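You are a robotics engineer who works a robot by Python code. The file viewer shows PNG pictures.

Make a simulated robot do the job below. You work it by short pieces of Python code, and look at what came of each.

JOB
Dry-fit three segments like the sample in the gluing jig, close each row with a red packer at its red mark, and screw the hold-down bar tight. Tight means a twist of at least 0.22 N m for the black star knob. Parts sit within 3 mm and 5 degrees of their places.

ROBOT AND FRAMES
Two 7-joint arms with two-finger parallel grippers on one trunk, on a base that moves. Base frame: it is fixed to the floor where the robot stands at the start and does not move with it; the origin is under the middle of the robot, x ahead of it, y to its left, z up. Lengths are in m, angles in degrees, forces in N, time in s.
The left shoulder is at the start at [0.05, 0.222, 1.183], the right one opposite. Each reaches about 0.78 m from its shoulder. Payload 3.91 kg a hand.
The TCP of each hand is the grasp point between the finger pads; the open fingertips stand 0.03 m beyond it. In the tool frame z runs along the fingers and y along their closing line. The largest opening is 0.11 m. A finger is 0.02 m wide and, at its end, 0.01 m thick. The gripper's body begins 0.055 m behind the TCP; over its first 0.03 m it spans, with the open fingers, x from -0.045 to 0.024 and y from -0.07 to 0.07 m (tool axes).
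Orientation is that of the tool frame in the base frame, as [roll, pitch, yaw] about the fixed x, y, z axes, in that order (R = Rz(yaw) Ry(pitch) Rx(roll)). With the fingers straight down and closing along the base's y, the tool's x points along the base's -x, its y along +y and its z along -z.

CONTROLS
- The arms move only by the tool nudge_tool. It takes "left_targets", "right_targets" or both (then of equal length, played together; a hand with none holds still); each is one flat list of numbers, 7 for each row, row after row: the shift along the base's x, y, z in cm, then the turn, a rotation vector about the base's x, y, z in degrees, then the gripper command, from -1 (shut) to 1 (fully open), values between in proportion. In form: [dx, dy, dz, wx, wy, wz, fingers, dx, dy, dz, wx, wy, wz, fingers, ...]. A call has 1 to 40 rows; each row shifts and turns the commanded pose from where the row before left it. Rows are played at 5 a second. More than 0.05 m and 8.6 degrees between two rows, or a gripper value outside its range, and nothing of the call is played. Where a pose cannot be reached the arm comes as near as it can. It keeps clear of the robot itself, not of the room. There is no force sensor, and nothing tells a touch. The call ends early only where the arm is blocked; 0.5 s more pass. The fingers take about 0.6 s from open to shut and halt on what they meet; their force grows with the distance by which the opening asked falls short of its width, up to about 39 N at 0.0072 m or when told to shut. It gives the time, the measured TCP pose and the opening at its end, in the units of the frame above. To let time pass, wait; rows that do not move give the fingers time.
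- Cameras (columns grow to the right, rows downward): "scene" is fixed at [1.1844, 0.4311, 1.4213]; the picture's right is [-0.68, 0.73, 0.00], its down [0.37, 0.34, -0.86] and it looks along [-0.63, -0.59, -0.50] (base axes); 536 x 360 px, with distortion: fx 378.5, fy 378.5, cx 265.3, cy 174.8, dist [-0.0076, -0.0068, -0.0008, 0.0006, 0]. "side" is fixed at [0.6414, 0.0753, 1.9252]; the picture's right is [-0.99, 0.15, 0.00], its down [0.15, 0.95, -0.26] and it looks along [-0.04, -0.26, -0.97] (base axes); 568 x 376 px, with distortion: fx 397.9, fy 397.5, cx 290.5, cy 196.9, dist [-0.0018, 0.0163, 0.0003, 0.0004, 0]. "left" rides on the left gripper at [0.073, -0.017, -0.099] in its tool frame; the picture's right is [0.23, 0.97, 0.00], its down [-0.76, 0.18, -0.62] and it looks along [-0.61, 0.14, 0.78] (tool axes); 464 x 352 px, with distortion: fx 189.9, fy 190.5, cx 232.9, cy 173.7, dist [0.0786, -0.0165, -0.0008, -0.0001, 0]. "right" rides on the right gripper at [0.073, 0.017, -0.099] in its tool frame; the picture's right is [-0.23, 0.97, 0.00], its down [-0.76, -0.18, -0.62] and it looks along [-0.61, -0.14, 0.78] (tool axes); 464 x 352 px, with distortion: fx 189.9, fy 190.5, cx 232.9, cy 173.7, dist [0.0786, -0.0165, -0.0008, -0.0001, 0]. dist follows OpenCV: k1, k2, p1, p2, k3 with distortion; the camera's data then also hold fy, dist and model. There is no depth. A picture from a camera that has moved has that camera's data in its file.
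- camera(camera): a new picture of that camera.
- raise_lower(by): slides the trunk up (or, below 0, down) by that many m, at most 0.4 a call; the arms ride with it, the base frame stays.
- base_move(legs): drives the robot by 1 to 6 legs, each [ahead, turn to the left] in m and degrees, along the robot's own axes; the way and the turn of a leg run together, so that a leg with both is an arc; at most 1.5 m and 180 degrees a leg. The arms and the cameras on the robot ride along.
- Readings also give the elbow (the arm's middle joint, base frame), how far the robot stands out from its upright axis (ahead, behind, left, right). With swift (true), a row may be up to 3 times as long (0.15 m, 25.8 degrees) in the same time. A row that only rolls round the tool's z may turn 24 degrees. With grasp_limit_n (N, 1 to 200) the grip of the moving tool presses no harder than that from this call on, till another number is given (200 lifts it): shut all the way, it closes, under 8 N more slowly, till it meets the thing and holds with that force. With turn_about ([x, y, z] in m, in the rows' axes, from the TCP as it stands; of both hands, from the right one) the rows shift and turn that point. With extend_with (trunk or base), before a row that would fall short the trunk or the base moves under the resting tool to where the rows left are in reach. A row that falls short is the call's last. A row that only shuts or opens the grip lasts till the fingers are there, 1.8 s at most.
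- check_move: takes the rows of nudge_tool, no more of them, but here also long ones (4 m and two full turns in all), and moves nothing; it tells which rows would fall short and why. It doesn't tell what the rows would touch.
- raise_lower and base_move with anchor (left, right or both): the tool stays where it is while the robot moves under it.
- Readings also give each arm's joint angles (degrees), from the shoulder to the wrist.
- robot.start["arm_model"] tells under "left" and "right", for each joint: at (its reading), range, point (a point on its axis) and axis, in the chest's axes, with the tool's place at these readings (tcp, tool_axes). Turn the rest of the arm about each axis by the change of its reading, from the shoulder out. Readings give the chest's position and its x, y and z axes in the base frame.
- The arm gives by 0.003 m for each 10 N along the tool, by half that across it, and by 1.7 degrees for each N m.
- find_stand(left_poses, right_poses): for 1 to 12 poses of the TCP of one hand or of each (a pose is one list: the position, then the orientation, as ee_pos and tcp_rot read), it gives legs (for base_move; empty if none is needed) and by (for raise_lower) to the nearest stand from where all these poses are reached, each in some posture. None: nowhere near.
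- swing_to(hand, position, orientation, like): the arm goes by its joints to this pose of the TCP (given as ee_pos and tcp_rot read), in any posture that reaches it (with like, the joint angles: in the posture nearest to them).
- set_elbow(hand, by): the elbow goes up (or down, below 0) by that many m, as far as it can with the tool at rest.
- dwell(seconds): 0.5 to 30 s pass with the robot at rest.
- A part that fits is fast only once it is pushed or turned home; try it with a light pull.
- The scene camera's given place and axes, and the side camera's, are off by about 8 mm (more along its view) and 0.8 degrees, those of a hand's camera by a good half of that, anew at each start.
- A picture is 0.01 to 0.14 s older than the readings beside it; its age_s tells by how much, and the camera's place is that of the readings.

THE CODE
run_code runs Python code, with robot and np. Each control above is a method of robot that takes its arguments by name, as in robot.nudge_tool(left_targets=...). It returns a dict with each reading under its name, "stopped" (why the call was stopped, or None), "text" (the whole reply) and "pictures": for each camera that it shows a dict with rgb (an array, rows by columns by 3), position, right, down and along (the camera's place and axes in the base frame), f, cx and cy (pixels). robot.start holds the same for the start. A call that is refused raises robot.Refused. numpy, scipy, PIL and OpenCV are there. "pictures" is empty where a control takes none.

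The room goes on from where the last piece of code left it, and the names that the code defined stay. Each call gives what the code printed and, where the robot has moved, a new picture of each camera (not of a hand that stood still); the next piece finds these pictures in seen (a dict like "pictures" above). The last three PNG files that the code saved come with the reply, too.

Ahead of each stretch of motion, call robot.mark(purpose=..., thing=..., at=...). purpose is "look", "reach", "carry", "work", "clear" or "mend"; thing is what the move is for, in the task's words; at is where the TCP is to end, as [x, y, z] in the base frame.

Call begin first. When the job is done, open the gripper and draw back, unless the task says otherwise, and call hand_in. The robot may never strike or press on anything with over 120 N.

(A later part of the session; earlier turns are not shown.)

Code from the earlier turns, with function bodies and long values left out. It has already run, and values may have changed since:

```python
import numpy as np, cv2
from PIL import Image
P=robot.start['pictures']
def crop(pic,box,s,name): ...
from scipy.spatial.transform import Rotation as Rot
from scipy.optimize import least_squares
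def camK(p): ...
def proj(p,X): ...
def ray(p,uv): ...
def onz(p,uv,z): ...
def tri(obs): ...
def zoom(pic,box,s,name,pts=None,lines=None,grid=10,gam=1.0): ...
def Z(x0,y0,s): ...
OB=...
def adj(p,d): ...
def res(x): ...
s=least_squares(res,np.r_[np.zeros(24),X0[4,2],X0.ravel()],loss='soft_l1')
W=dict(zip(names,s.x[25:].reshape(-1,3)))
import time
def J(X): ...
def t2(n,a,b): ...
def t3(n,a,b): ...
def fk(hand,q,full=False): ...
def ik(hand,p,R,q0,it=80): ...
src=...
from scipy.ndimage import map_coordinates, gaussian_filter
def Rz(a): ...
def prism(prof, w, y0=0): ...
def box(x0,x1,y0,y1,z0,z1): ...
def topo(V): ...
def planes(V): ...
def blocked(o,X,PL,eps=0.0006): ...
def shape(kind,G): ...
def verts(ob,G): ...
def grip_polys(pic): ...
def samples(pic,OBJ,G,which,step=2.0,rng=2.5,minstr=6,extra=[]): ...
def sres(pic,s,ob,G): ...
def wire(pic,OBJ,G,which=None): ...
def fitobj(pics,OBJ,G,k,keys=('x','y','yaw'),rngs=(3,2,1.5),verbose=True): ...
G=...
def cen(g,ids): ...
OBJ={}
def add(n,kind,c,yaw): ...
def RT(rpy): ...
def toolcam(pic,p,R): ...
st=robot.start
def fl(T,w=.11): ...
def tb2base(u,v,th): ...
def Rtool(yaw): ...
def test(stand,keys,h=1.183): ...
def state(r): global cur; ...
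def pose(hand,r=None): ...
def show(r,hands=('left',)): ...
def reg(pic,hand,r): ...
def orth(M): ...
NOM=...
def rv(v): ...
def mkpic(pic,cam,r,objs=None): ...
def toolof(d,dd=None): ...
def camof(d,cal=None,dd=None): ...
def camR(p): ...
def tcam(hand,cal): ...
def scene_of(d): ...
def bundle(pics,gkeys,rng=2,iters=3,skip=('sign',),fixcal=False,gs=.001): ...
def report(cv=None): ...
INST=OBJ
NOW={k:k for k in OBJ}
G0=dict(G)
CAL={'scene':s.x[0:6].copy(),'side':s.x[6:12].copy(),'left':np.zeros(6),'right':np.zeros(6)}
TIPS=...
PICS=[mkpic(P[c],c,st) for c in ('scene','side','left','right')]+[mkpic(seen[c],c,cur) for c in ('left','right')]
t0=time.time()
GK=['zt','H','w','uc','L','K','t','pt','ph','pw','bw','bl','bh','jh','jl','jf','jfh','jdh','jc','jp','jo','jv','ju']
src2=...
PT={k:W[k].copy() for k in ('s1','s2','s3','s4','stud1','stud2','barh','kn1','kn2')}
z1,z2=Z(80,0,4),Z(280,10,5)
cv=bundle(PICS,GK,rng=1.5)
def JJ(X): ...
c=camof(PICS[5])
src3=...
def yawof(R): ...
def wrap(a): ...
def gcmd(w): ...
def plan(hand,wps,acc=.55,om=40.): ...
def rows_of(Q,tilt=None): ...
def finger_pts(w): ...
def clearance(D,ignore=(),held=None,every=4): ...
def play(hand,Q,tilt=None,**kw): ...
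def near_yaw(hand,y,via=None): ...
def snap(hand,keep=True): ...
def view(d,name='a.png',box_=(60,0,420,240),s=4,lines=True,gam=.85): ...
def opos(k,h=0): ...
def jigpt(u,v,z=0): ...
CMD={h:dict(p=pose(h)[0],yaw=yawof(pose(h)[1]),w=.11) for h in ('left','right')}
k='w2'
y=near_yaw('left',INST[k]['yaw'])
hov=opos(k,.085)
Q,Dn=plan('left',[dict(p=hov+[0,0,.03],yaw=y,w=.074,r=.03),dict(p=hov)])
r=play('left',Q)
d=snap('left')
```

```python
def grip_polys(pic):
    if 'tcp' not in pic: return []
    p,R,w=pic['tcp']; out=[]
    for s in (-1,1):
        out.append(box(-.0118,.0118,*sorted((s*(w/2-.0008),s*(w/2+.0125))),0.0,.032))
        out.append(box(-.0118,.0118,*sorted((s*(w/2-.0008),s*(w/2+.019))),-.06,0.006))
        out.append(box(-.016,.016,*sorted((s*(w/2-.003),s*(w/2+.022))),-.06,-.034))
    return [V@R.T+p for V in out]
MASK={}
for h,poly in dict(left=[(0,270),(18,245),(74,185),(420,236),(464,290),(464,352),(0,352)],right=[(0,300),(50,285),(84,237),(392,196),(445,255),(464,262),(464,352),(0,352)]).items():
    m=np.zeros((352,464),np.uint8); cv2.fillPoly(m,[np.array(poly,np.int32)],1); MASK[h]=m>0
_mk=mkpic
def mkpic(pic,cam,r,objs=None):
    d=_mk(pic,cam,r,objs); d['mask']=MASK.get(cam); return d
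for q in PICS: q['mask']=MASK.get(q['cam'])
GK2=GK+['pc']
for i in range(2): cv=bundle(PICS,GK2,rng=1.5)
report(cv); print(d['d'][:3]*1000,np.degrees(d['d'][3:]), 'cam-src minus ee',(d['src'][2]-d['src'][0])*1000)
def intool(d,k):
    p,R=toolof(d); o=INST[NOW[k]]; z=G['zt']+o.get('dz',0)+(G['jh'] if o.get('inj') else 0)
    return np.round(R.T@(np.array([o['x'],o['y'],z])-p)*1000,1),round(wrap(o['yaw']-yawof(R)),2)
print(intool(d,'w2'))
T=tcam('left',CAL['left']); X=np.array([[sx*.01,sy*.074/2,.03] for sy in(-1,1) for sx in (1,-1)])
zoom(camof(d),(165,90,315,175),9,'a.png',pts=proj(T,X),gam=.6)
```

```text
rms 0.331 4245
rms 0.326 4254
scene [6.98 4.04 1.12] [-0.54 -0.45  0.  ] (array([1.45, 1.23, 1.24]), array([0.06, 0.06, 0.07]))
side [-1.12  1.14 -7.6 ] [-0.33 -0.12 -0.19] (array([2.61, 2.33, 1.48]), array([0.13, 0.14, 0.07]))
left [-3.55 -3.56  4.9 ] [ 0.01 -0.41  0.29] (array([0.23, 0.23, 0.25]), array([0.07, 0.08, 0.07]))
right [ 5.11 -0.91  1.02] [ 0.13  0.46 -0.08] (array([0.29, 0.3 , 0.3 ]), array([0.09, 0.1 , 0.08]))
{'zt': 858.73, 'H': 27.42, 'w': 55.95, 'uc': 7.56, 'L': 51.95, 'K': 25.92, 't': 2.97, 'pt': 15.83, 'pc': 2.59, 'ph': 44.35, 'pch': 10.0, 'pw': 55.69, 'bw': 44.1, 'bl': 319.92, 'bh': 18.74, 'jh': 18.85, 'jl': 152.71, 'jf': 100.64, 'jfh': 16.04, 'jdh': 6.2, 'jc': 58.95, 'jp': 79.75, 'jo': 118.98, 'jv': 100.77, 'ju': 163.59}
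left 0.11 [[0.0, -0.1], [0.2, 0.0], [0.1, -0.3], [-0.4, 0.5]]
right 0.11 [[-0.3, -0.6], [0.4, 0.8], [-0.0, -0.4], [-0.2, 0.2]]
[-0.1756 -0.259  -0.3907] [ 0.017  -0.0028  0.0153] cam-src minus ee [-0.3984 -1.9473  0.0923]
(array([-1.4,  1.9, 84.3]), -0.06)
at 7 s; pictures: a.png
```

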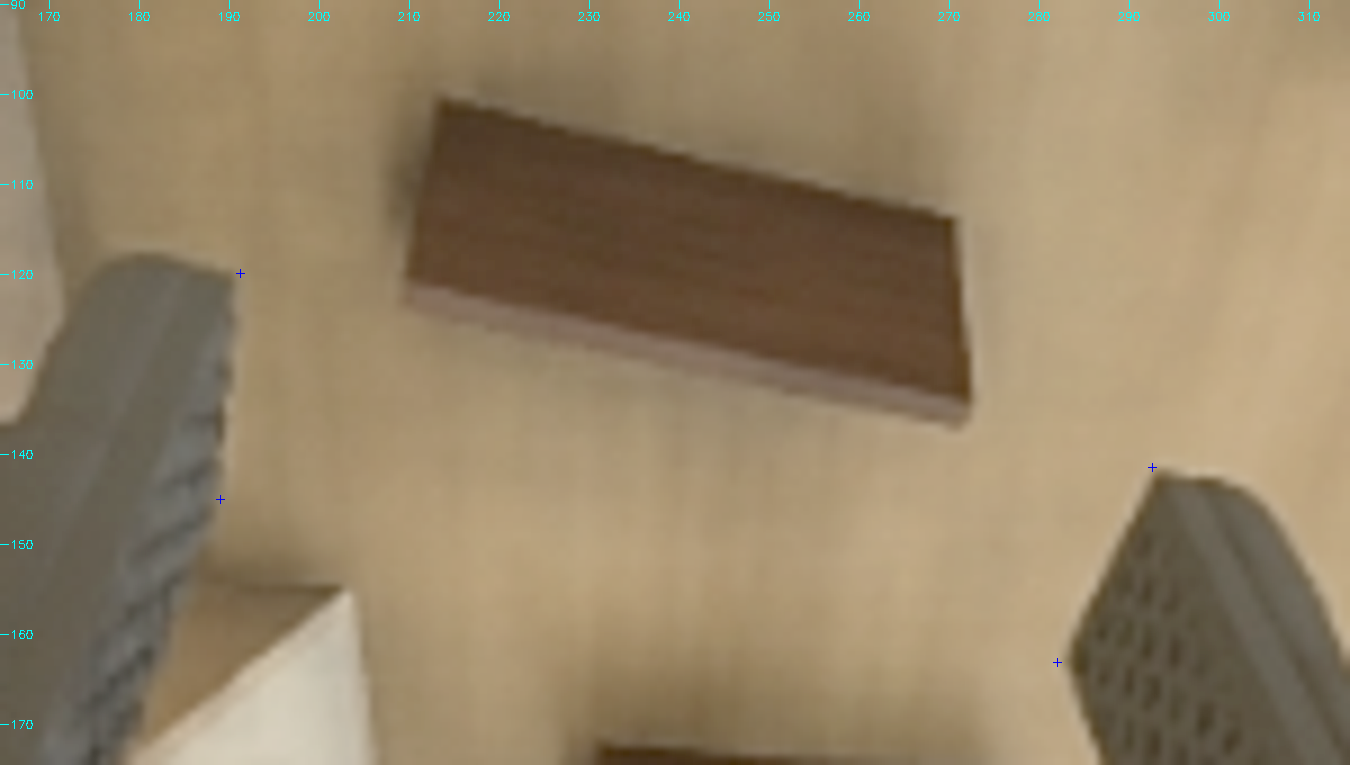

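```python
def delta_to(d,hand,p_des,yaw_des):
    """commanded pose that brings the tool (as seen in picture d) to p_des,yaw_des"""
    p,R=toolof(d); c=CMD[hand]
    return c['p']+(p_des-p), c['yaw']+wrap(yaw_des-yawof(R))
def with_grip(Q,w,n=1):
    q=Q[-1].copy(); q[4]=w; return np.vstack([Q]+[q]*n)
k='w2'; pc,yc=delta_to(d,'left',opos(k,.042),INST[k]['yaw'])
Q,Dn=plan('left',[dict(p=[pc[0],pc[1],pc[2]+.025],yaw=yc,r=.01,v=.12),dict(p=pc,v=.08)])
print(clearance(Dn))
r=play('left',with_grip(np.vstack([Q,Q[-1]]),.051))
d=snap('left',keep=False); view(d,box_=(130,40,370,220),s=6)
```

```text
{'w2': 6.5, 'table': 12.3, 'D': 15.2, 'w1': 27.6}
t=8.8 left rows=6 p=[ 0.5719 -0.1623  0.9008] rpy=[179.9, -0.1, -123.3] w=0.0549 err mm=[-0.  -0.5 -0.2] deg=[-0.03  0.14  0.05] q=[95.8, 56.5, -116.5, 121.5, -98.9, 69.9, -14.4]
at 9 s; pictures: scene, left, side, a.png
```

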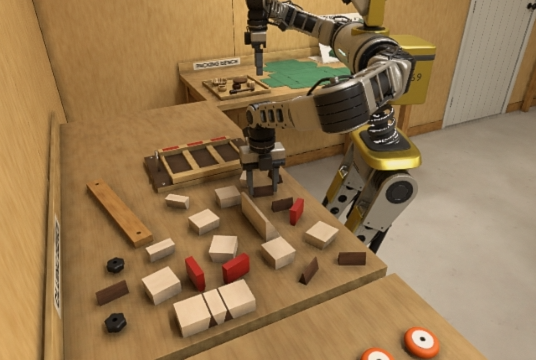

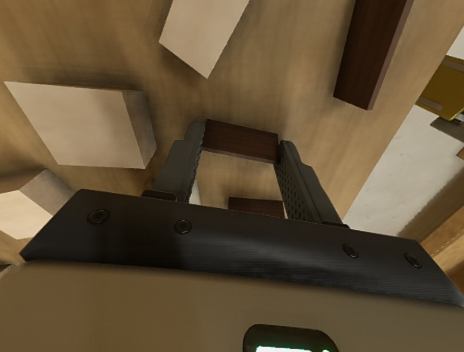

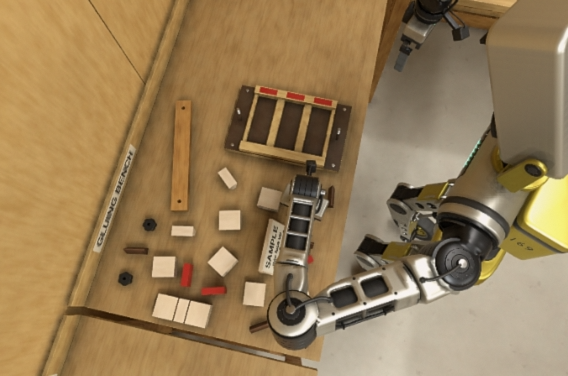

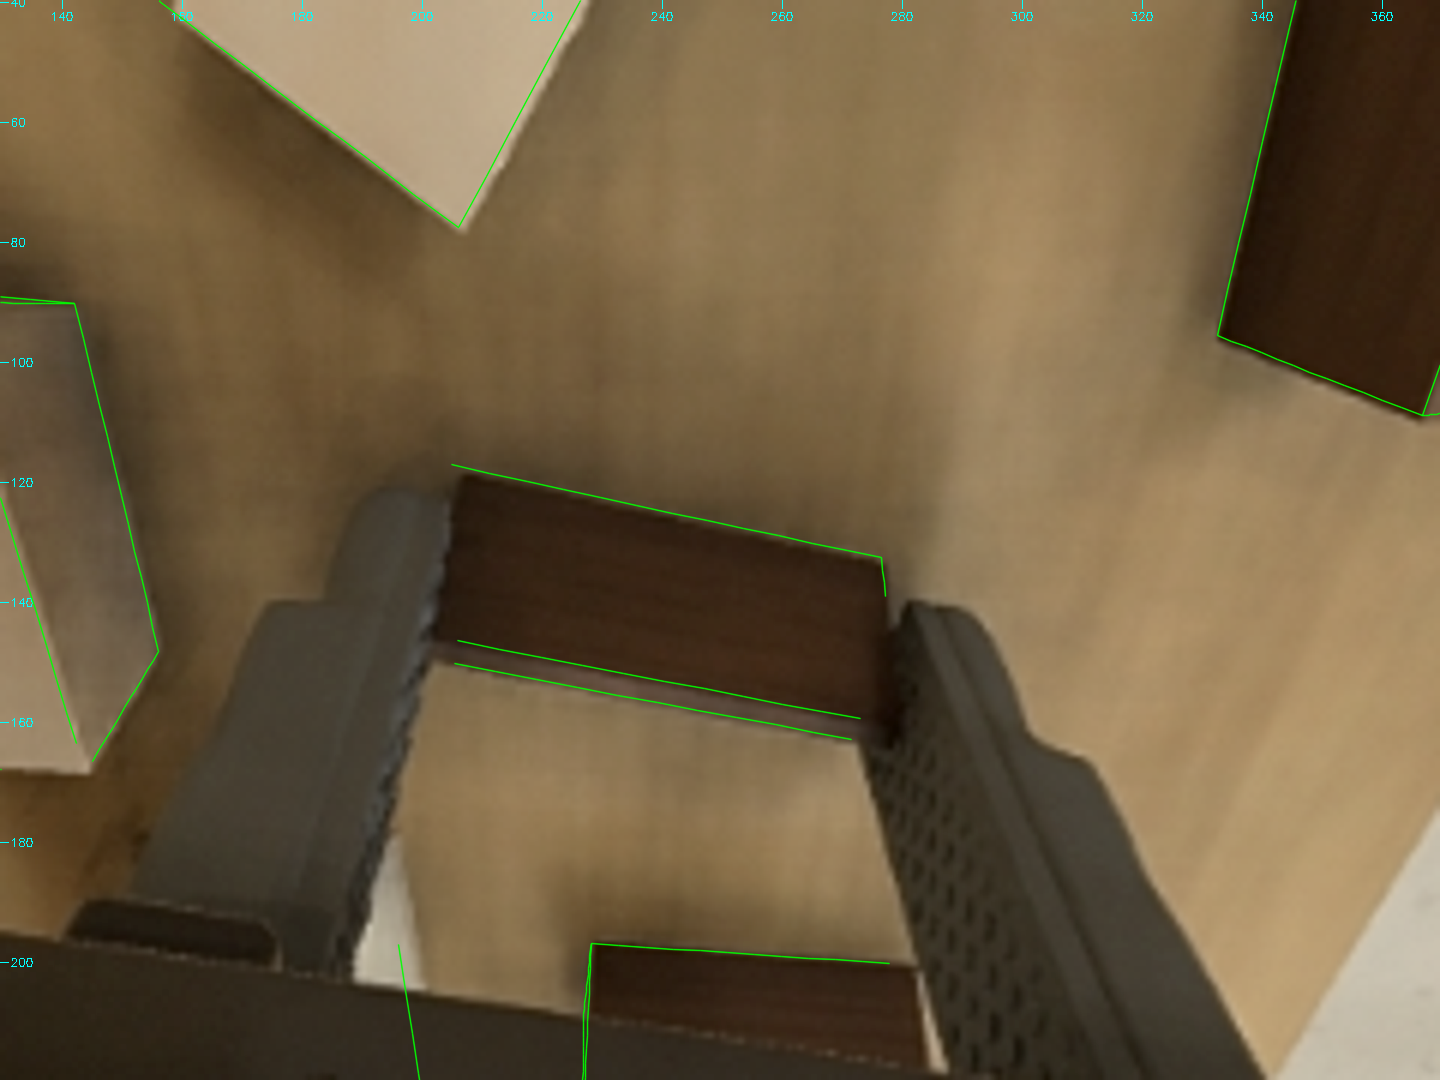

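```python
src4=r'''
def localize(d,rngs=(3,2,1.5),skip=('sign',),extra=None,sp=.0007):
    sc=scene_of(d); which=[i for i in sc if i not in skip]
    for rng in rngs:
        ex=[] if extra is None else extra(d)
        SS=samples(camof(d),sc,G,which,rng=rng,step=3,extra=ex)
        if not SS: return
        VX=[]
        for s in SS:
            V=np.array(verts(INST[s['k']],G)); A=V[s['vi'],s['a']];B=V[s['vi'],s['b']]; VX.append(A+(B-A)*s['t'][:,None])
        X=np.vstack(VX); m=np.vstack([s['m'] for s in SS]); nr=np.vstack([s['nr'] for s in SS]); w=np.concatenate([s['w'] for s in SS])
        sg=np.r_[[sp]*3,[np.radians(.1)]*3]
        f=lambda x:np.r_[((proj(camof(d,dd=x*sg),X)-m)*nr).sum(1)*w/.5,x*.7]
        r=least_squares(f,d['d']/sg,loss='soft_l1',f_scale=.7); d['d']=r.x*sg
    return round(float(np.sqrt(np.mean(r.fun[:-6]**2))*.5),2),len(X)
def held_ob(p,R,H):
    Ro=R@np.diag([1,-1,-1.])@Rot.from_euler('xyz',[H.get('roll',0),H['pitch'],0],degrees=True).as_matrix()@Rz(H['yaw'])
    t=p+R@np.array([H['x'],H['y'],H['z']])
    return dict(kind=H['kind'],x=t[0],y=t[1],dz=t[2]-G['zt'],R=Ro,yaw=yawof(Ro))
def fitheld(d,H,keys=('x','y','z','yaw','pitch'),rngs=(3,2,1.5),prior=None):
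    c=camof(d); p,R=toolof(d); H0=dict(H); sg=dict(x=.003,y=.001,z=.0006,yaw=1.,pitch=1.,roll=.5); sg.update(prior or {})
    sc=np.array([sg[q] for q in keys]); x=np.zeros(len(keys)); mk=lambda x:dict(H0,**{q:H0.get(q,0)+v for q,v in zip(keys,x*sc)})
    for rng in rngs:
        S_=dict(scene_of(d),held=held_ob(p,R,mk(x))); ss=samples(c,S_,G,['held'],rng=rng)
        if not ss: print('held not seen'); return H
        r=least_squares(lambda x:np.r_[sres(c,ss[0],held_ob(p,R,mk(x)),G)/.5,x*.7],x,loss='soft_l1',f_scale=.7); x=r.x
    H=mk(x); print('held',{q:round(float(H[q])*(1000 if q in 'xyz' else 1),2) for q in keys},'n',len(r.fun),'rms',round(float(np.sqrt(np.mean(r.fun**2))*.5),2))
    return H
def viewh(d,H,name='a.png',box_=(110,20,390,230),s=5,gam=.8):
    c=camof(d); S_=scene_of(d)
    if H: S_=dict(S_,held=held_ob(*toolof(d),H))
    zoom(c,box_,s,name,lines=wire(c,S_,G),grid=20,gam=gam)
def held_pts(H):
    V=np.vstack(verts(held_ob(np.zeros(3),np.eye(3),H),G)); return np.vstack([V]+[V[i]+(V-V[i])*t for i in range(len(V)) for t in (.25,.5)])
def grabbed(hand,k,dbg=True):
    o=INST[NOW.pop(k)]; d=snap(hand,keep=False); p,R=toolof(d)
    H=dict(kind=o['kind'],name=k,x=0.,y=0.,z=float(p[2]-G['zt']),yaw=0. if abs(wrap(o['yaw']-yawof(R)))<90 else 180.,pitch=0.)
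    print('loc',localize(d,extra=lambda d:verts(held_ob(*toolof(d),H),G)),np.round(d['d'][:3]*1000,1))
    p,R=toolof(d); t=R.T@(np.array([o['x'],o['y'],G['zt']])-p); H.update(x=float(t[0]),z=float(t[2])); print('before closing, in tool',np.round(t*1000,1))
    H=fitheld(d,H,keys=('x','y','yaw')); return d,H
def tool_for(H,c,yaw_part):
    """tool position and yaw (tool upright) that put the held part's origin at c with that yaw"""
    o=held_ob(np.zeros(3),Rtool(0),H); yt=yaw_part-o['yaw']
    return np.array(c)-Rtool(yt)@[H['x'],H['y'],H['z']],yt
'''
exec(src4)
d,H=grabbed('left','w2'); viewh(d,H,'b.png')
# fingertip check over three openings
obs=[(.11,(163.5,113.7),(315.4,146.4)),(.0738,(190.6,120.2),(293,141.7)),(.0549,(204.5,122.6),(280.8,139.6))]
T=tcam('left',CAL['left'])
r_=least_squares(lambda x:np.concatenate([(proj(T,[[x[0],x[1]-w/2-x[3],x[2]],[x[0],x[1]+w/2+x[3],x[2]]])-[a,b]).ravel() for w,a,b in obs]),[.01,0,.03,0],x_scale=1e-3); print(r_.x*1000,r_.fun)
ROWU={0:-1,1:0,2:1}
def slot(row,what):
    f=G['jl']/2; L,K,t=G['L'],G['K'],G['t']
    v=dict(b1=f-L/2,wa=f-L-t/2,key=f-L-t-K/2,wb=f-L-1.5*t-K,b2=f-1.5*L-2*t-K,pack=-f+G['pt']/2)[what]
    return ROWU[row]*G['jp'],v
print({w:slot(1,w) for w in ('b1','wa','key','wb','b2','pack')},'free',G['jl']-2*G['L']-2*G['t']-G['K']-G['pt'])
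u,v=slot(1,'wa'); pt,yt=tool_for(H,jigpt(u,v-.001,G['jh']),INST['jig']['yaw']-90); yt=near_yaw('left',yt)
p0=CMD['left']['p']; zc=G['zt']+H['z']+.058
Q,Dn=plan('left',[dict(p=[p0[0],p0[1],zc],r=.03,v=.15),dict(p=[pt[0],pt[1],zc],yaw=yt,r=.03),dict(p=pt+[0,0,.014],v=.12)])
Q[:,4]=.051
print(clearance(Dn,held=(held_pts(H),.056)))
robot.mark(purpose='carry',thing='dark wedge of the first segment',at=list(map(float,pt)))
r=play('left',Q)
d=snap('left',keep=False); H=fitheld(d,H); print(localize(d,extra=lambda d:verts(held_ob(*toolof(d),H),G)),d['d'][:3]*1000); viewh(d,H,box_=(20,0,460,240),s=3)
```

```text
loc (0.33, 326) [ 0.1 -0.8  0.6]
before closing, in tool [-0.5 -0.4 42.3]
held {'x': -0.83, 'y': 0.09, 'yaw': 0.02} n 80 rms 0.11
[ 8.6966  0.4187 32.3967  1.1331] [-0.0414  0.17    0.0837 -0.1295  0.1054 -0.2045 -0.1122  0.0294 -0.15    0.4161  0.1128 -0.3121]
{'b1': (0.0, 0.05038218311710549), 'wa': (0.0, 0.022921868740181903), 'key': (0.0, 0.00847407619246297), 'wb': (0.0, -0.0059737163552559605), 'b2': (0.0, -0.03343403073217955), 'pack': (0.0, -0.06844344763944901)} free 0.001121199130127419
{'table': -0.1, 'jig': 7.8, 'k1': 23.1, 'D': 24.1}
t=11.3 left rows=10 p=[ 0.5785 -0.3974  0.9328] rpy=[-179.9, 0.0, -111.6] w=0.0549 err mm=[ 0.1 -1.2 -1.1] deg=[-0.04 -0.09 -0.17] q=[92.4, 13.3, -106.2, 69.4, -82.2, 76.4, -13.7]
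held {'x': -0.87, 'y': 0.1, 'z': 42.42, 'yaw': 0.2, 'pitch': -0.27} n 79 rms 0.09
(0.68, 166) [ 0.5569 -1.1165  0.1649]
at 11 s; pictures: scene, left, side, b.png, a.png
```

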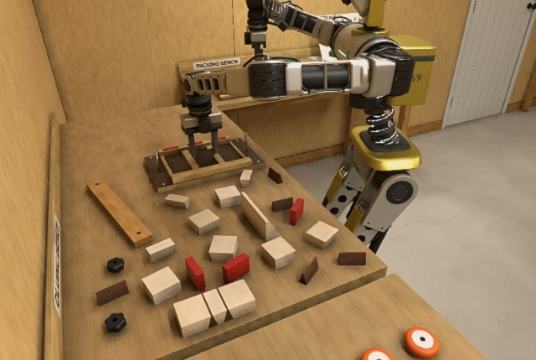

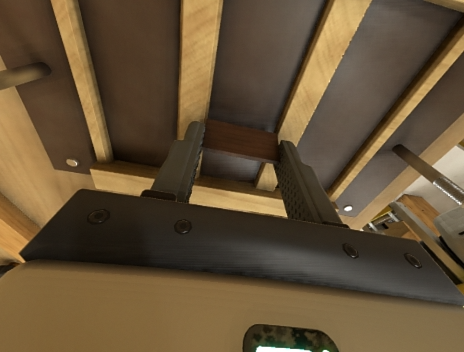

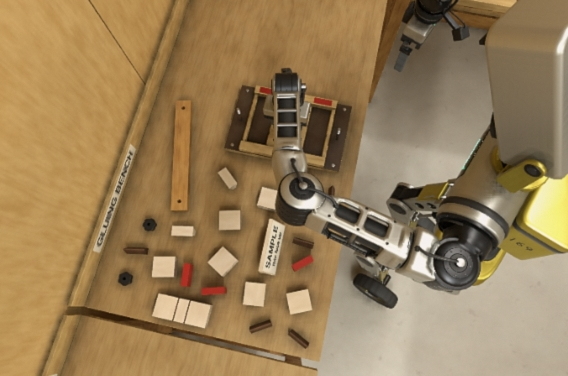

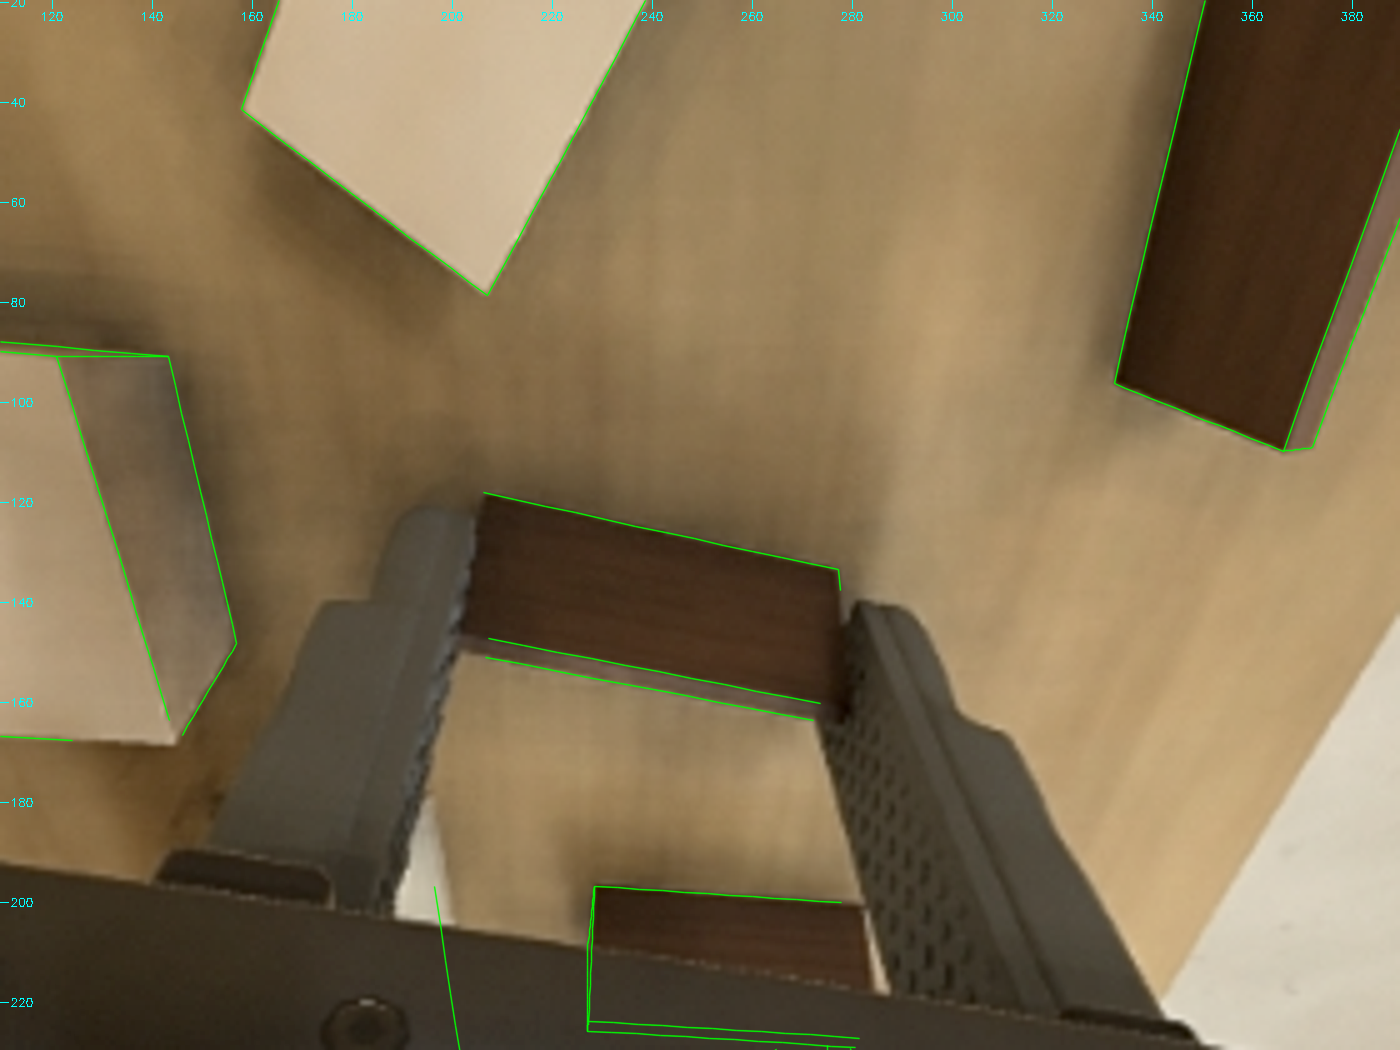

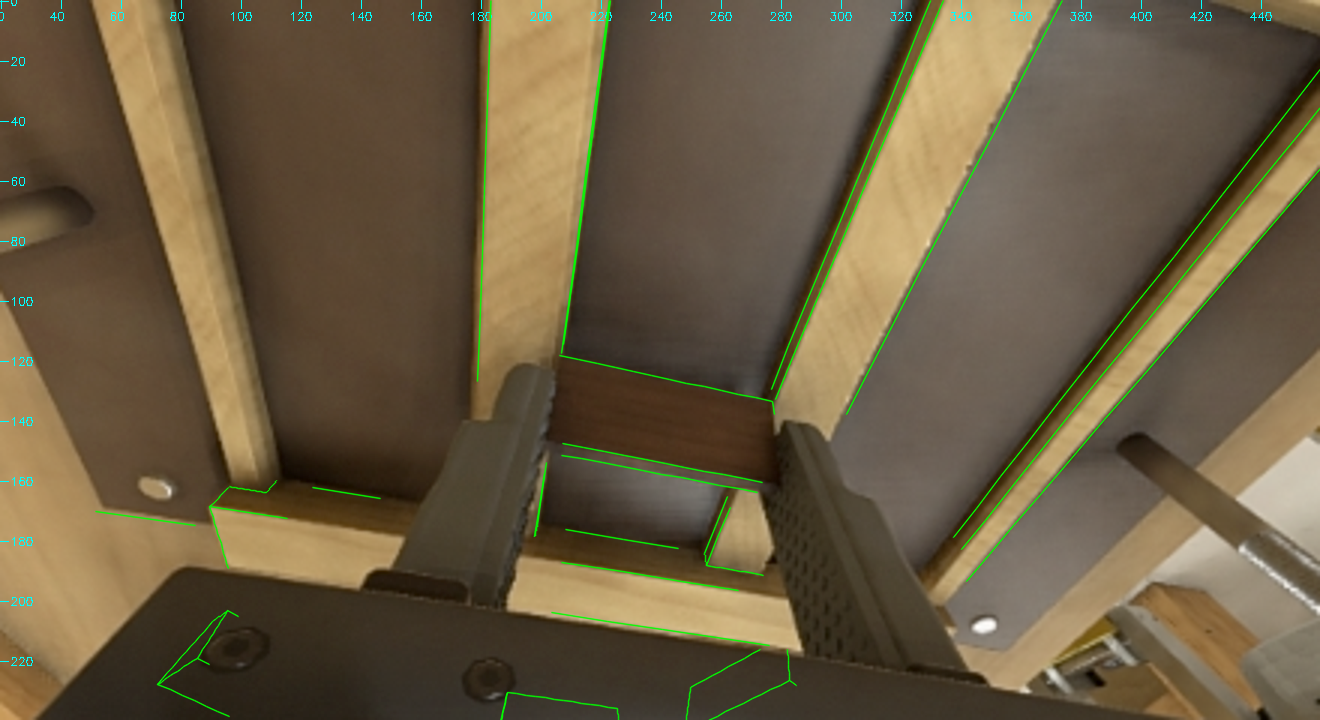

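```python
c=camof(d)
zoom(c,(40,90,220,200),8,'a.png',gam=.7); zoom(c,(240,100,464,240),6,'b.png',gam=.7); zoom(c,(160,0,464,100),5,'c.png',gam=.7,grid=20)
```

```text
at 11 s; pictures: a.png, b.png, c.png
```

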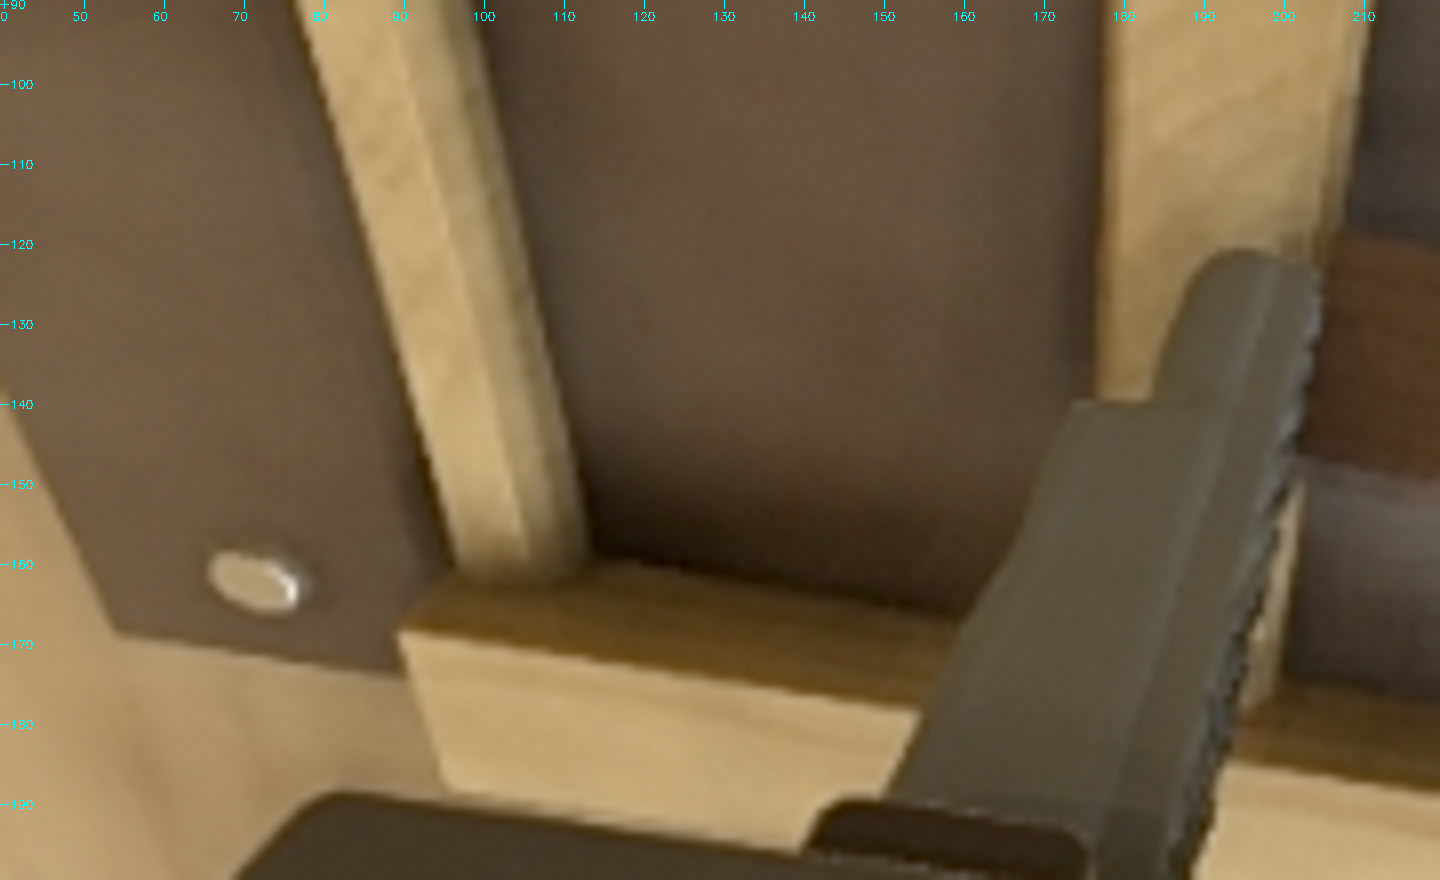

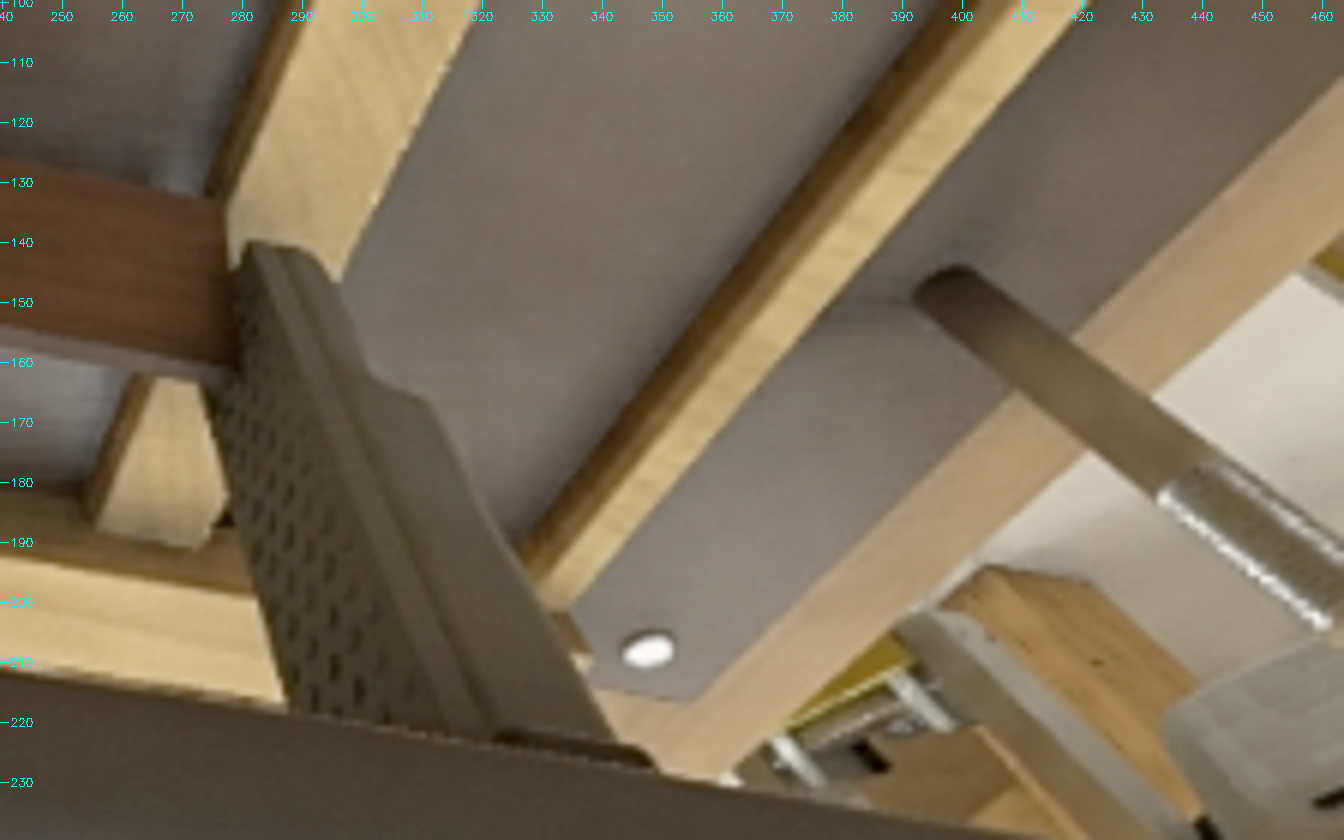

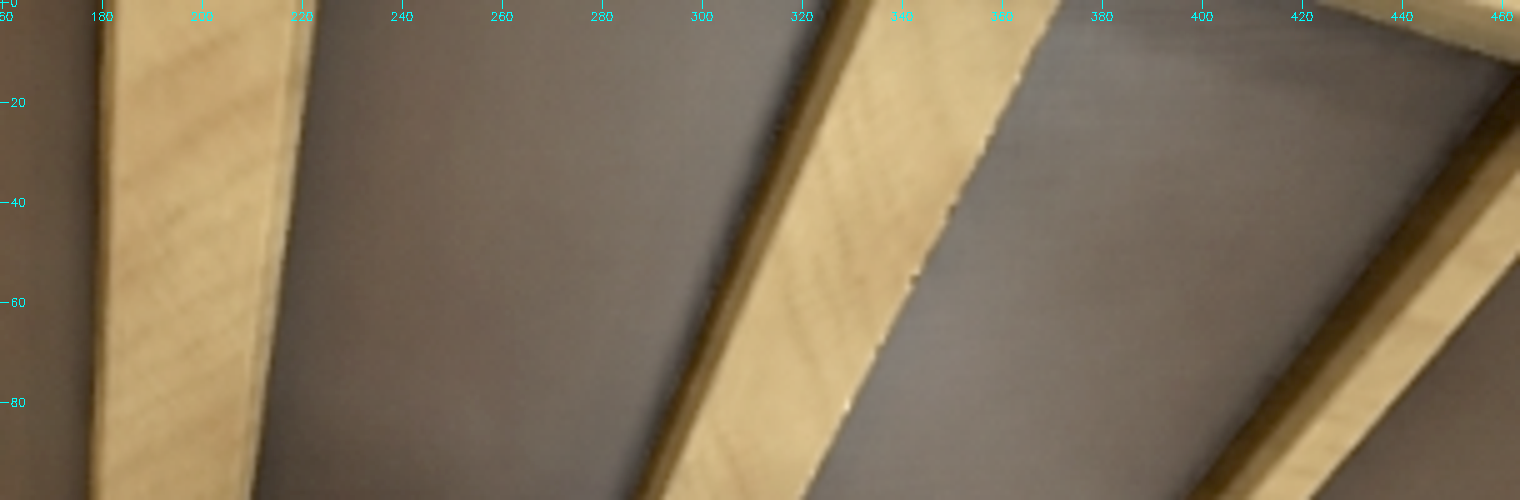

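```python
_shape=shape
def shape(kind,G):
    if kind!='jig': return _shape(kind,G)
    h=G['jh'];l=G['jl']/2;f=G['jf'];fh=G['jfh'];dh=G['jdh'];c=G['jc']/2;p=G['jp'];o=G['jo'];v=G['jv'];cw=G['jcw'];m=h+G['jch']
    out=[box(-G['ju'],G['ju'],-v,v,0,h),box(-o,o,l,f,h,h+fh),box(-o,o,-f,-l,h,h+fh)]
    for a,b,ca,cb in ((c,p-c,cw,cw),(-p+c,-c,cw,cw),(p+c,o,cw,0),(-o,-p-c,0,cw)):
        out+=[box(a,b,-l,l,h,m),prism([(a,m),(b,m),(b-cb,h+dh),(a+ca,h+dh)],2*l)]
    return out
for g in (G,G0): g.update(jdh=.008,jch=.004,jcw=.002,jc=.058,jh=.018)
G0.update({q:G[q] for q in ('H','t','uc','ph','jl','jfh','jf','jv','bh')})
GK=GK2+['jch','jcw']
d['pts']=dict(s2=np.array([71.3,162.]),s4=np.array([347.6,208.]))
def addheld(d,H): d['mask']=(MASK[d['cam']]|heldmask(d,H))
def heldmask(d,H):
    uv=proj(camof(d),np.vstack(verts(held_ob(*toolof(d),H),G))); m=np.zeros((352,464),np.uint8)
    cv2.fillConvexPoly(m,cv2.convexHull(np.round(uv).astype(np.int32)),1); return cv2.dilate(m,np.ones((5,5),np.uint8))>0
addheld(d,H); PICS.append(d)
bundle(PICS,GK,rng=3);bundle(PICS,GK,rng=2);cv=bundle(PICS,GK,rng=1.5);report(cv)
print(d['d'][:3]*1000,np.degrees(d['d'][3:]),INST['jig'])
H=fitheld(d,H)
def held_in_jig(d,H):
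    o=held_ob(*toolof(d),H); q=JJ([o['x'],o['y'],G['zt']+o['dz']]); q[2]-=G['jh']*1000
    return np.round(q,1),round(wrap(2*(o['yaw']-INST['jig']['yaw']-90))/2,2)
print(held_in_jig(d,H),slot(1,'wa'))
viewh(d,H,box_=(20,0,460,240),s=3)
```

```text
rms 0.428 5400
rms 0.387 5239
rms 0.344 5115
scene [6.89 4.62 1.54] [-0.57 -0.5   0.01] (array([1.37, 1.15, 1.21]), array([0.06, 0.06, 0.07]))
side [-1.44  1.55 -7.51] [-0.34 -0.16 -0.23] (array([2.58, 2.32, 1.43]), array([0.13, 0.13, 0.07]))
left [-3.46 -3.61  4.89] [ 0.   -0.44  0.27] (array([0.21, 0.21, 0.25]), array([0.06, 0.07, 0.07]))
right [ 5.08 -0.91  1.03] [ 0.14  0.47 -0.1 ] (array([0.27, 0.3 , 0.29]), array([0.09, 0.1 , 0.08]))
{'zt': 858.63, 'H': 27.55, 'w': 55.97, 'uc': 7.53, 'L': 51.96, 'K': 25.93, 't': 2.98, 'pt': 15.83, 'pc': 2.69, 'ph': 44.58, 'pch': 10.0, 'pw': 55.68, 'bw': 44.07, 'bl': 319.92, 'bh': 18.82, 'jh': 19.53, 'jl': 152.66, 'jf': 100.44, 'jfh': 15.77, 'jdh': 5.84, 'jc': 57.91, 'jp': 79.61, 'jo': 119.15, 'jv': 100.42, 'ju': 163.61, 'jch': 2.11, 'jcw': 0.69}
left 0.11 [[0.1, -0.0], [0.2, 0.0], [0.0, -0.3], [-0.5, 0.6]]
right 0.11 [[-0.3, -0.6], [0.4, 0.8], [-0.0, -0.4], [-0.2, 0.2]]
[-0.2152 -0.3728 -0.2049] [0.0039 0.0202 0.0997] {'kind': 'jig', 'x': 0.5705347585647221, 'y': -0.4155515256118628, 'yaw': -21.449713418418902}
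held not seen
(array([ 1. , 19.8, 12. ]), 0.12) (0.0, 0.02288122161945931)
at 11 s; pictures: a.png
```

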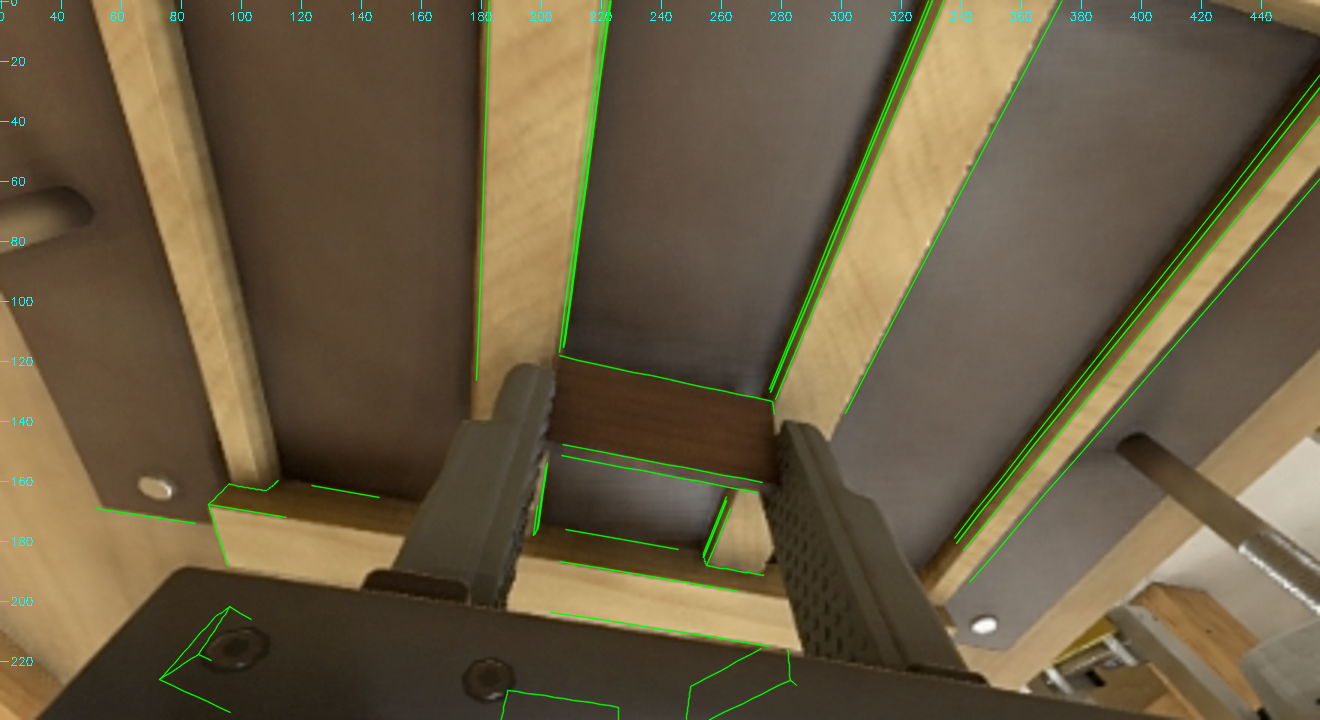

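```python
from scipy.signal import find_peaks
def uprofile(d,v0,v1,us,z=None):
    c=camof(d); z=G['jh'] if z is None else z; o=INST['jig']
    U,V=np.meshgrid(us,np.linspace(v0,v1,40)); X=np.c_[U.ravel(),V.ravel(),np.full(U.size,z)]@Rz(o['yaw']).T+[o['x'],o['y'],G['zt']]
    uv=proj(c,X); im=np.stack([map_coordinates(c['rgb'][...,k].astype(float),[uv[:,1],uv[:,0]],order=3,mode='nearest') for k in range(3)],-1).reshape(*U.shape,3)
    return im
us=np.arange(-.135,.135,.0001); im=uprofile(d,-.025,.01,us); pr=im.mean(0); g=np.linalg.norm(pr[6:]-pr[:-6],axis=1)
pk,_=find_peaks(g,height=5,prominence=3); cj=JJ(camof(d)['position']); print('cam',cj,'jh',G['jh'])
print([(round(us[i+3]*1000,1),int(g[i])) for i in pk])
a=np.clip(im,0,255).astype(np.uint8); a=np.vstack([cv2.resize(a[:,:1350],(1350,160)),cv2.resize(a[:,1350:2700],(1350,160))]); Image.fromarray(a).save('a.png')
```

```text
cam [ 21.9 -49.9 168.3] jh 0.019531369841900674
[(np.float64(-122.6), 80), (np.float64(-121.1), 10), (np.float64(-114.5), 40), (np.float64(-110.7), 23), (np.float64(-105.8), 22), (np.float64(-103.6), 8), (np.float64(-52.0), 75), (np.float64(-50.6), 13), (np.float64(-31.9), 71), (np.float64(-29.2), 21), (np.float64(-27.1), 10), (np.float64(-25.5), 10), (np.float64(29.1), 69), (np.float64(31.2), 24), (np.float64(32.4), 5), (np.float64(50.9), 50), (np.float64(52.3), 38), (np.float64(106.5), 6), (np.float64(107.6), 42), (np.float64(110.3), 37), (np.float64(114.2), 20), (np.float64(115.2), 8), (np.float64(122.0), 115), (np.float64(123.0), 13)]
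at 11 s; pictures: a.png
```

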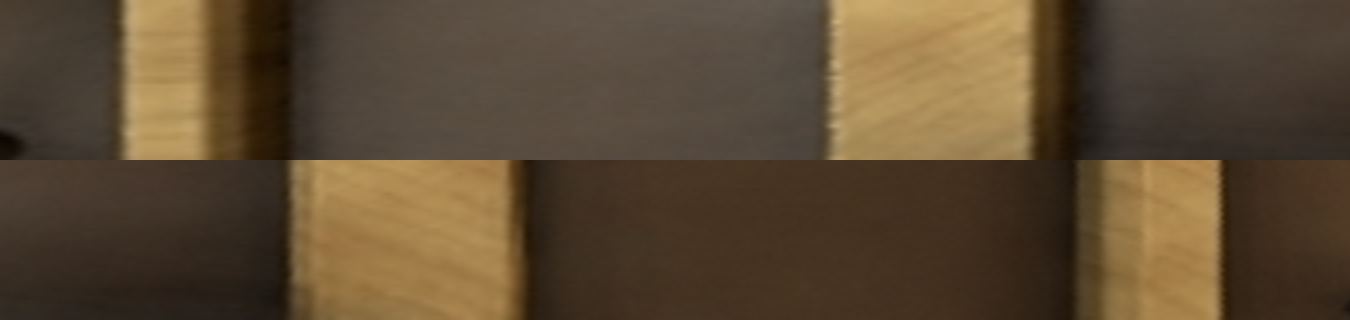

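```python
src=src.replace("                if front[f1] and front[f2] and N[f1,:3]@N[f2,:3]>.8: continue\n","                weak=front[f1] and front[f2] and N[f1,:3]@N[f2,:3]>.85\n")
src=src.replace("rows.append((vi,a,b,t))","rows.append((vi,a,b,t,weak))")
src=src.replace("        if pic.get('mask') is not None:","""        dd=uv[None]-uv[:,None]; dn=np.abs((dd*nr[:,None]).sum(2)); dt_=np.abs((dd*tg[:,None]).sum(2))
        amb=((dn>.7)&(dn<2.3)&(dt_<7)&(np.abs(tg@tg.T)>.97)&ok[None]).any(1); ok&=~amb&(rows[:,4]==0)
        if pic.get('mask') is not None:""")
_gp,_sh=grip_polys,shape
exec(src); grip_polys,shape=_gp,_sh
_fh=fitheld
def fitheld(d,H,**kw):
    m=d['mask']; d['mask']=MASK[d['cam']]
    try: return _fh(d,H,**kw)
    finally: d['mask']=m
for g in (G,G0): g.update(jdh=.0078,jch=.005,jcw=.002,jc=.057,jp=.080,jh=.018,jfh=.017,H=.028,uc=.0075,t=.003,w=.056,L=.052,K=.026,pt=.016,ph=.045,pw=.056,bh=.019)
G['zt']-=.0003
GK=['zt','pt','ph','pw','bw','bl','bh','jh','jl','jf','jfh','jp','jo','jv','ju','w','L','K']
bundle(PICS,GK,rng=2);bundle(PICS,GK,rng=1.5);cv=bundle(PICS,GK,rng=1.5);report(cv)
print(d['d'][:3]*1000,np.degrees(d['d'][3:]),INST['jig'])
H=fitheld(d,H); print(held_in_jig(d,H),slot(1,'wa'))
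def uedges(d,v0,v1,z=None):
    us=np.arange(-.135,.135,.0001); pr=uprofile(d,v0,v1,us,z).mean(0); g=np.linalg.norm(pr[6:]-pr[:-6],axis=1)
    pk,_=find_peaks(g,height=15,prominence=5); return [(round(float(us[i+3]*1000),1),int(g[i])) for i in pk]
print(uedges(d,-.025,.01,G['jh']+G['jdh']))
viewh(d,H,box_=(20,0,460,240),s=3)
```

```text
rms 0.268 3458
rms 0.24 3420
rms 0.236 3418
scene [8.32 5.64 1.59] [-0.54 -0.45  0.  ] (array([1.49, 1.17, 1.26]), array([0.06, 0.07, 0.07]))
side [-1.67  2.34 -7.13] [-0.35 -0.18 -0.17] (array([2.74, 2.48, 1.48]), array([0.14, 0.14, 0.07]))
left [-3.63 -3.79  4.89] [-0.04 -0.39  0.21] (array([0.22, 0.21, 0.25]), array([0.06, 0.07, 0.07]))
right [ 5.17 -0.97  1.04] [ 0.14  0.44 -0.13] (array([0.29, 0.31, 0.3 ]), array([0.09, 0.1 , 0.08]))
{'zt': 857.77, 'H': 28.0, 'w': 55.99, 'uc': 7.5, 'L': 51.97, 'K': 25.86, 't': 3.0, 'pt': 15.81, 'pc': 2.69, 'ph': 45.01, 'pch': 10.0, 'pw': 55.69, 'bw': 44.28, 'bl': 319.92, 'bh': 19.25, 'jh': 18.66, 'jl': 153.08, 'jf': 100.61, 'jfh': 17.05, 'jdh': 7.8, 'jc': 57.0, 'jp': 79.82, 'jo': 119.35, 'jv': 101.49, 'ju': 163.63, 'jch': 5.0, 'jcw': 2.0}
left 0.11 [[0.1, -0.1], [0.2, -0.0], [0.1, -0.3], [-0.5, 0.6]]
right 0.11 [[-0.3, -0.6], [0.4, 0.8], [-0.0, -0.4], [-0.2, 0.3]]
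[-0.2508 -0.5584  0.1916] [0.0112 0.05   0.0787] {'kind': 'jig', 'x': 0.5710705252710199, 'y': -0.4155279338238189, 'yaw': -21.368821328385895}
held {'x': -0.88, 'y': 0.13, 'z': 42.66, 'yaw': 0.26, 'pitch': 0.19} n 79 rms 0.1
(array([ 0.6, 19.4, 13.9]), 0.09) (0.0, 0.023067182852375773)
[(-117.7, 82), (-109.9, 42), (-106.2, 24), (-101.5, 23), (-49.7, 79), (-30.3, 74), (-27.7, 21), (28.3, 69), (30.4, 25), (49.3, 50), (50.7, 40), (103.8, 42), (106.3, 37), (110.1, 19), (117.6, 117)]
at 11 s; pictures: a.png
```

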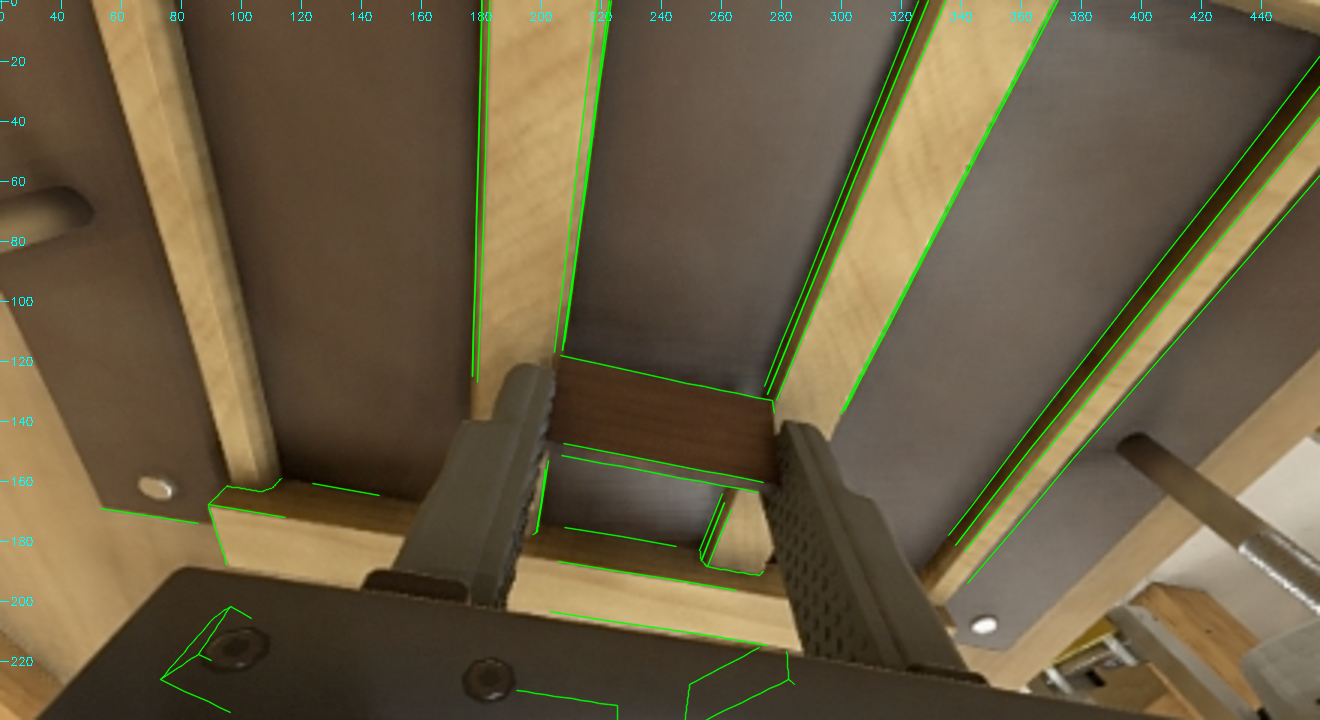

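```python
def shape(kind,G):
    if kind!='jig': return _shape(kind,G)
    h=G['jh'];l=G['jl']/2;f=G['jf'];fh=G['jfh'];dh=G['jdh'];c=G['jc']/2;p=G['jp'];o=G['jo'];v=G['jv'];cw=G['jcw'];m=h+G['jch'];r=G['jr']
    out=[box(-G['ju'],G['ju'],-v,v,0,h),box(-o,o,l,f,h,h+fh),box(-o,o,-f,-l,h,h+fh)]
    for a,b,ca,cb in ((c,p-c,cw,cw),(-p+c,-c,cw,cw),(p+c,r,cw,0),(-r,-p-c,0,cw)):
        out+=[box(a,b,-l,l,h,m),prism([(a,m),(b,m),(b-cb,h+dh),(a+ca,h+dh)],2*l)]
    return out
G['jr']=G0['jr']=.1177; GK+=['jr']
bundle(PICS,GK,rng=1.5); H=fitheld(d,H); print(held_in_jig(d,H))
def place_cmd(d,hand,H,u,v,z=0):
    o=held_ob(*toolof(d),H); yp=o['yaw']+wrap(2*(INST['jig']['yaw']+90-o['yaw']))/2
    pt,yt=tool_for(H,jigpt(u,v,G['jh']+z),yp); return delta_to(d,hand,pt,yt)
u,v=slot(1,'wa'); pc,yc=place_cmd(d,'left',H,u,v-.001,-.0002)
print(pc-CMD['left']['p'],yc-CMD['left']['yaw'])
Q,Dn=plan('left',[dict(p=pc+[0,0,.010],yaw=yc,r=.002,v=.03),dict(p=pc,v=.025)])
r=play('left',Q)
def heldsnap(hand,H,keep=False,fit=True):
    d=snap(hand,keep=keep)
    if fit: H=fitheld(d,H)
    addheld(d,H); l=localize(d); print('loc',l,np.round(d['d'][:3]*1000,1),'in jig',held_in_jig(d,H)); return d,H
d,H=heldsnap('left',H); viewh(d,H,box_=(20,0,460,240),s=3)
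```

```text
rms 0.245 3399
held {'x': -0.99, 'y': 0.24, 'z': 42.81, 'yaw': 0.27, 'pitch': 0.22} n 79 rms 0.1
(array([ 0.4, 19.5, 13.8]), 0.12)
[ 0.0006  0.0026 -0.0139] -0.11973105685808605
t=12.3 left rows=4 p=[ 0.5785 -0.3959  0.9202] rpy=[-179.9, 0.1, -111.5] w=0.0549 err mm=[-0.5 -2.3  0.2] deg=[ 0.06 -0.13  0.05] q=[91.1, 13.5, -106.8, 69.3, -83.1, 75.1, -13.6]
held {'x': -0.99, 'y': 0.41, 'z': 42.87, 'yaw': 0.26, 'pitch': 0.13} n 66 rms 0.17
loc (0.29, 265) [-0.3  0.2 -0.1] in jig (array([-0. , 22.1, -0.3]), 0.15)
at 12 s; pictures: scene, left, side, a.png
```

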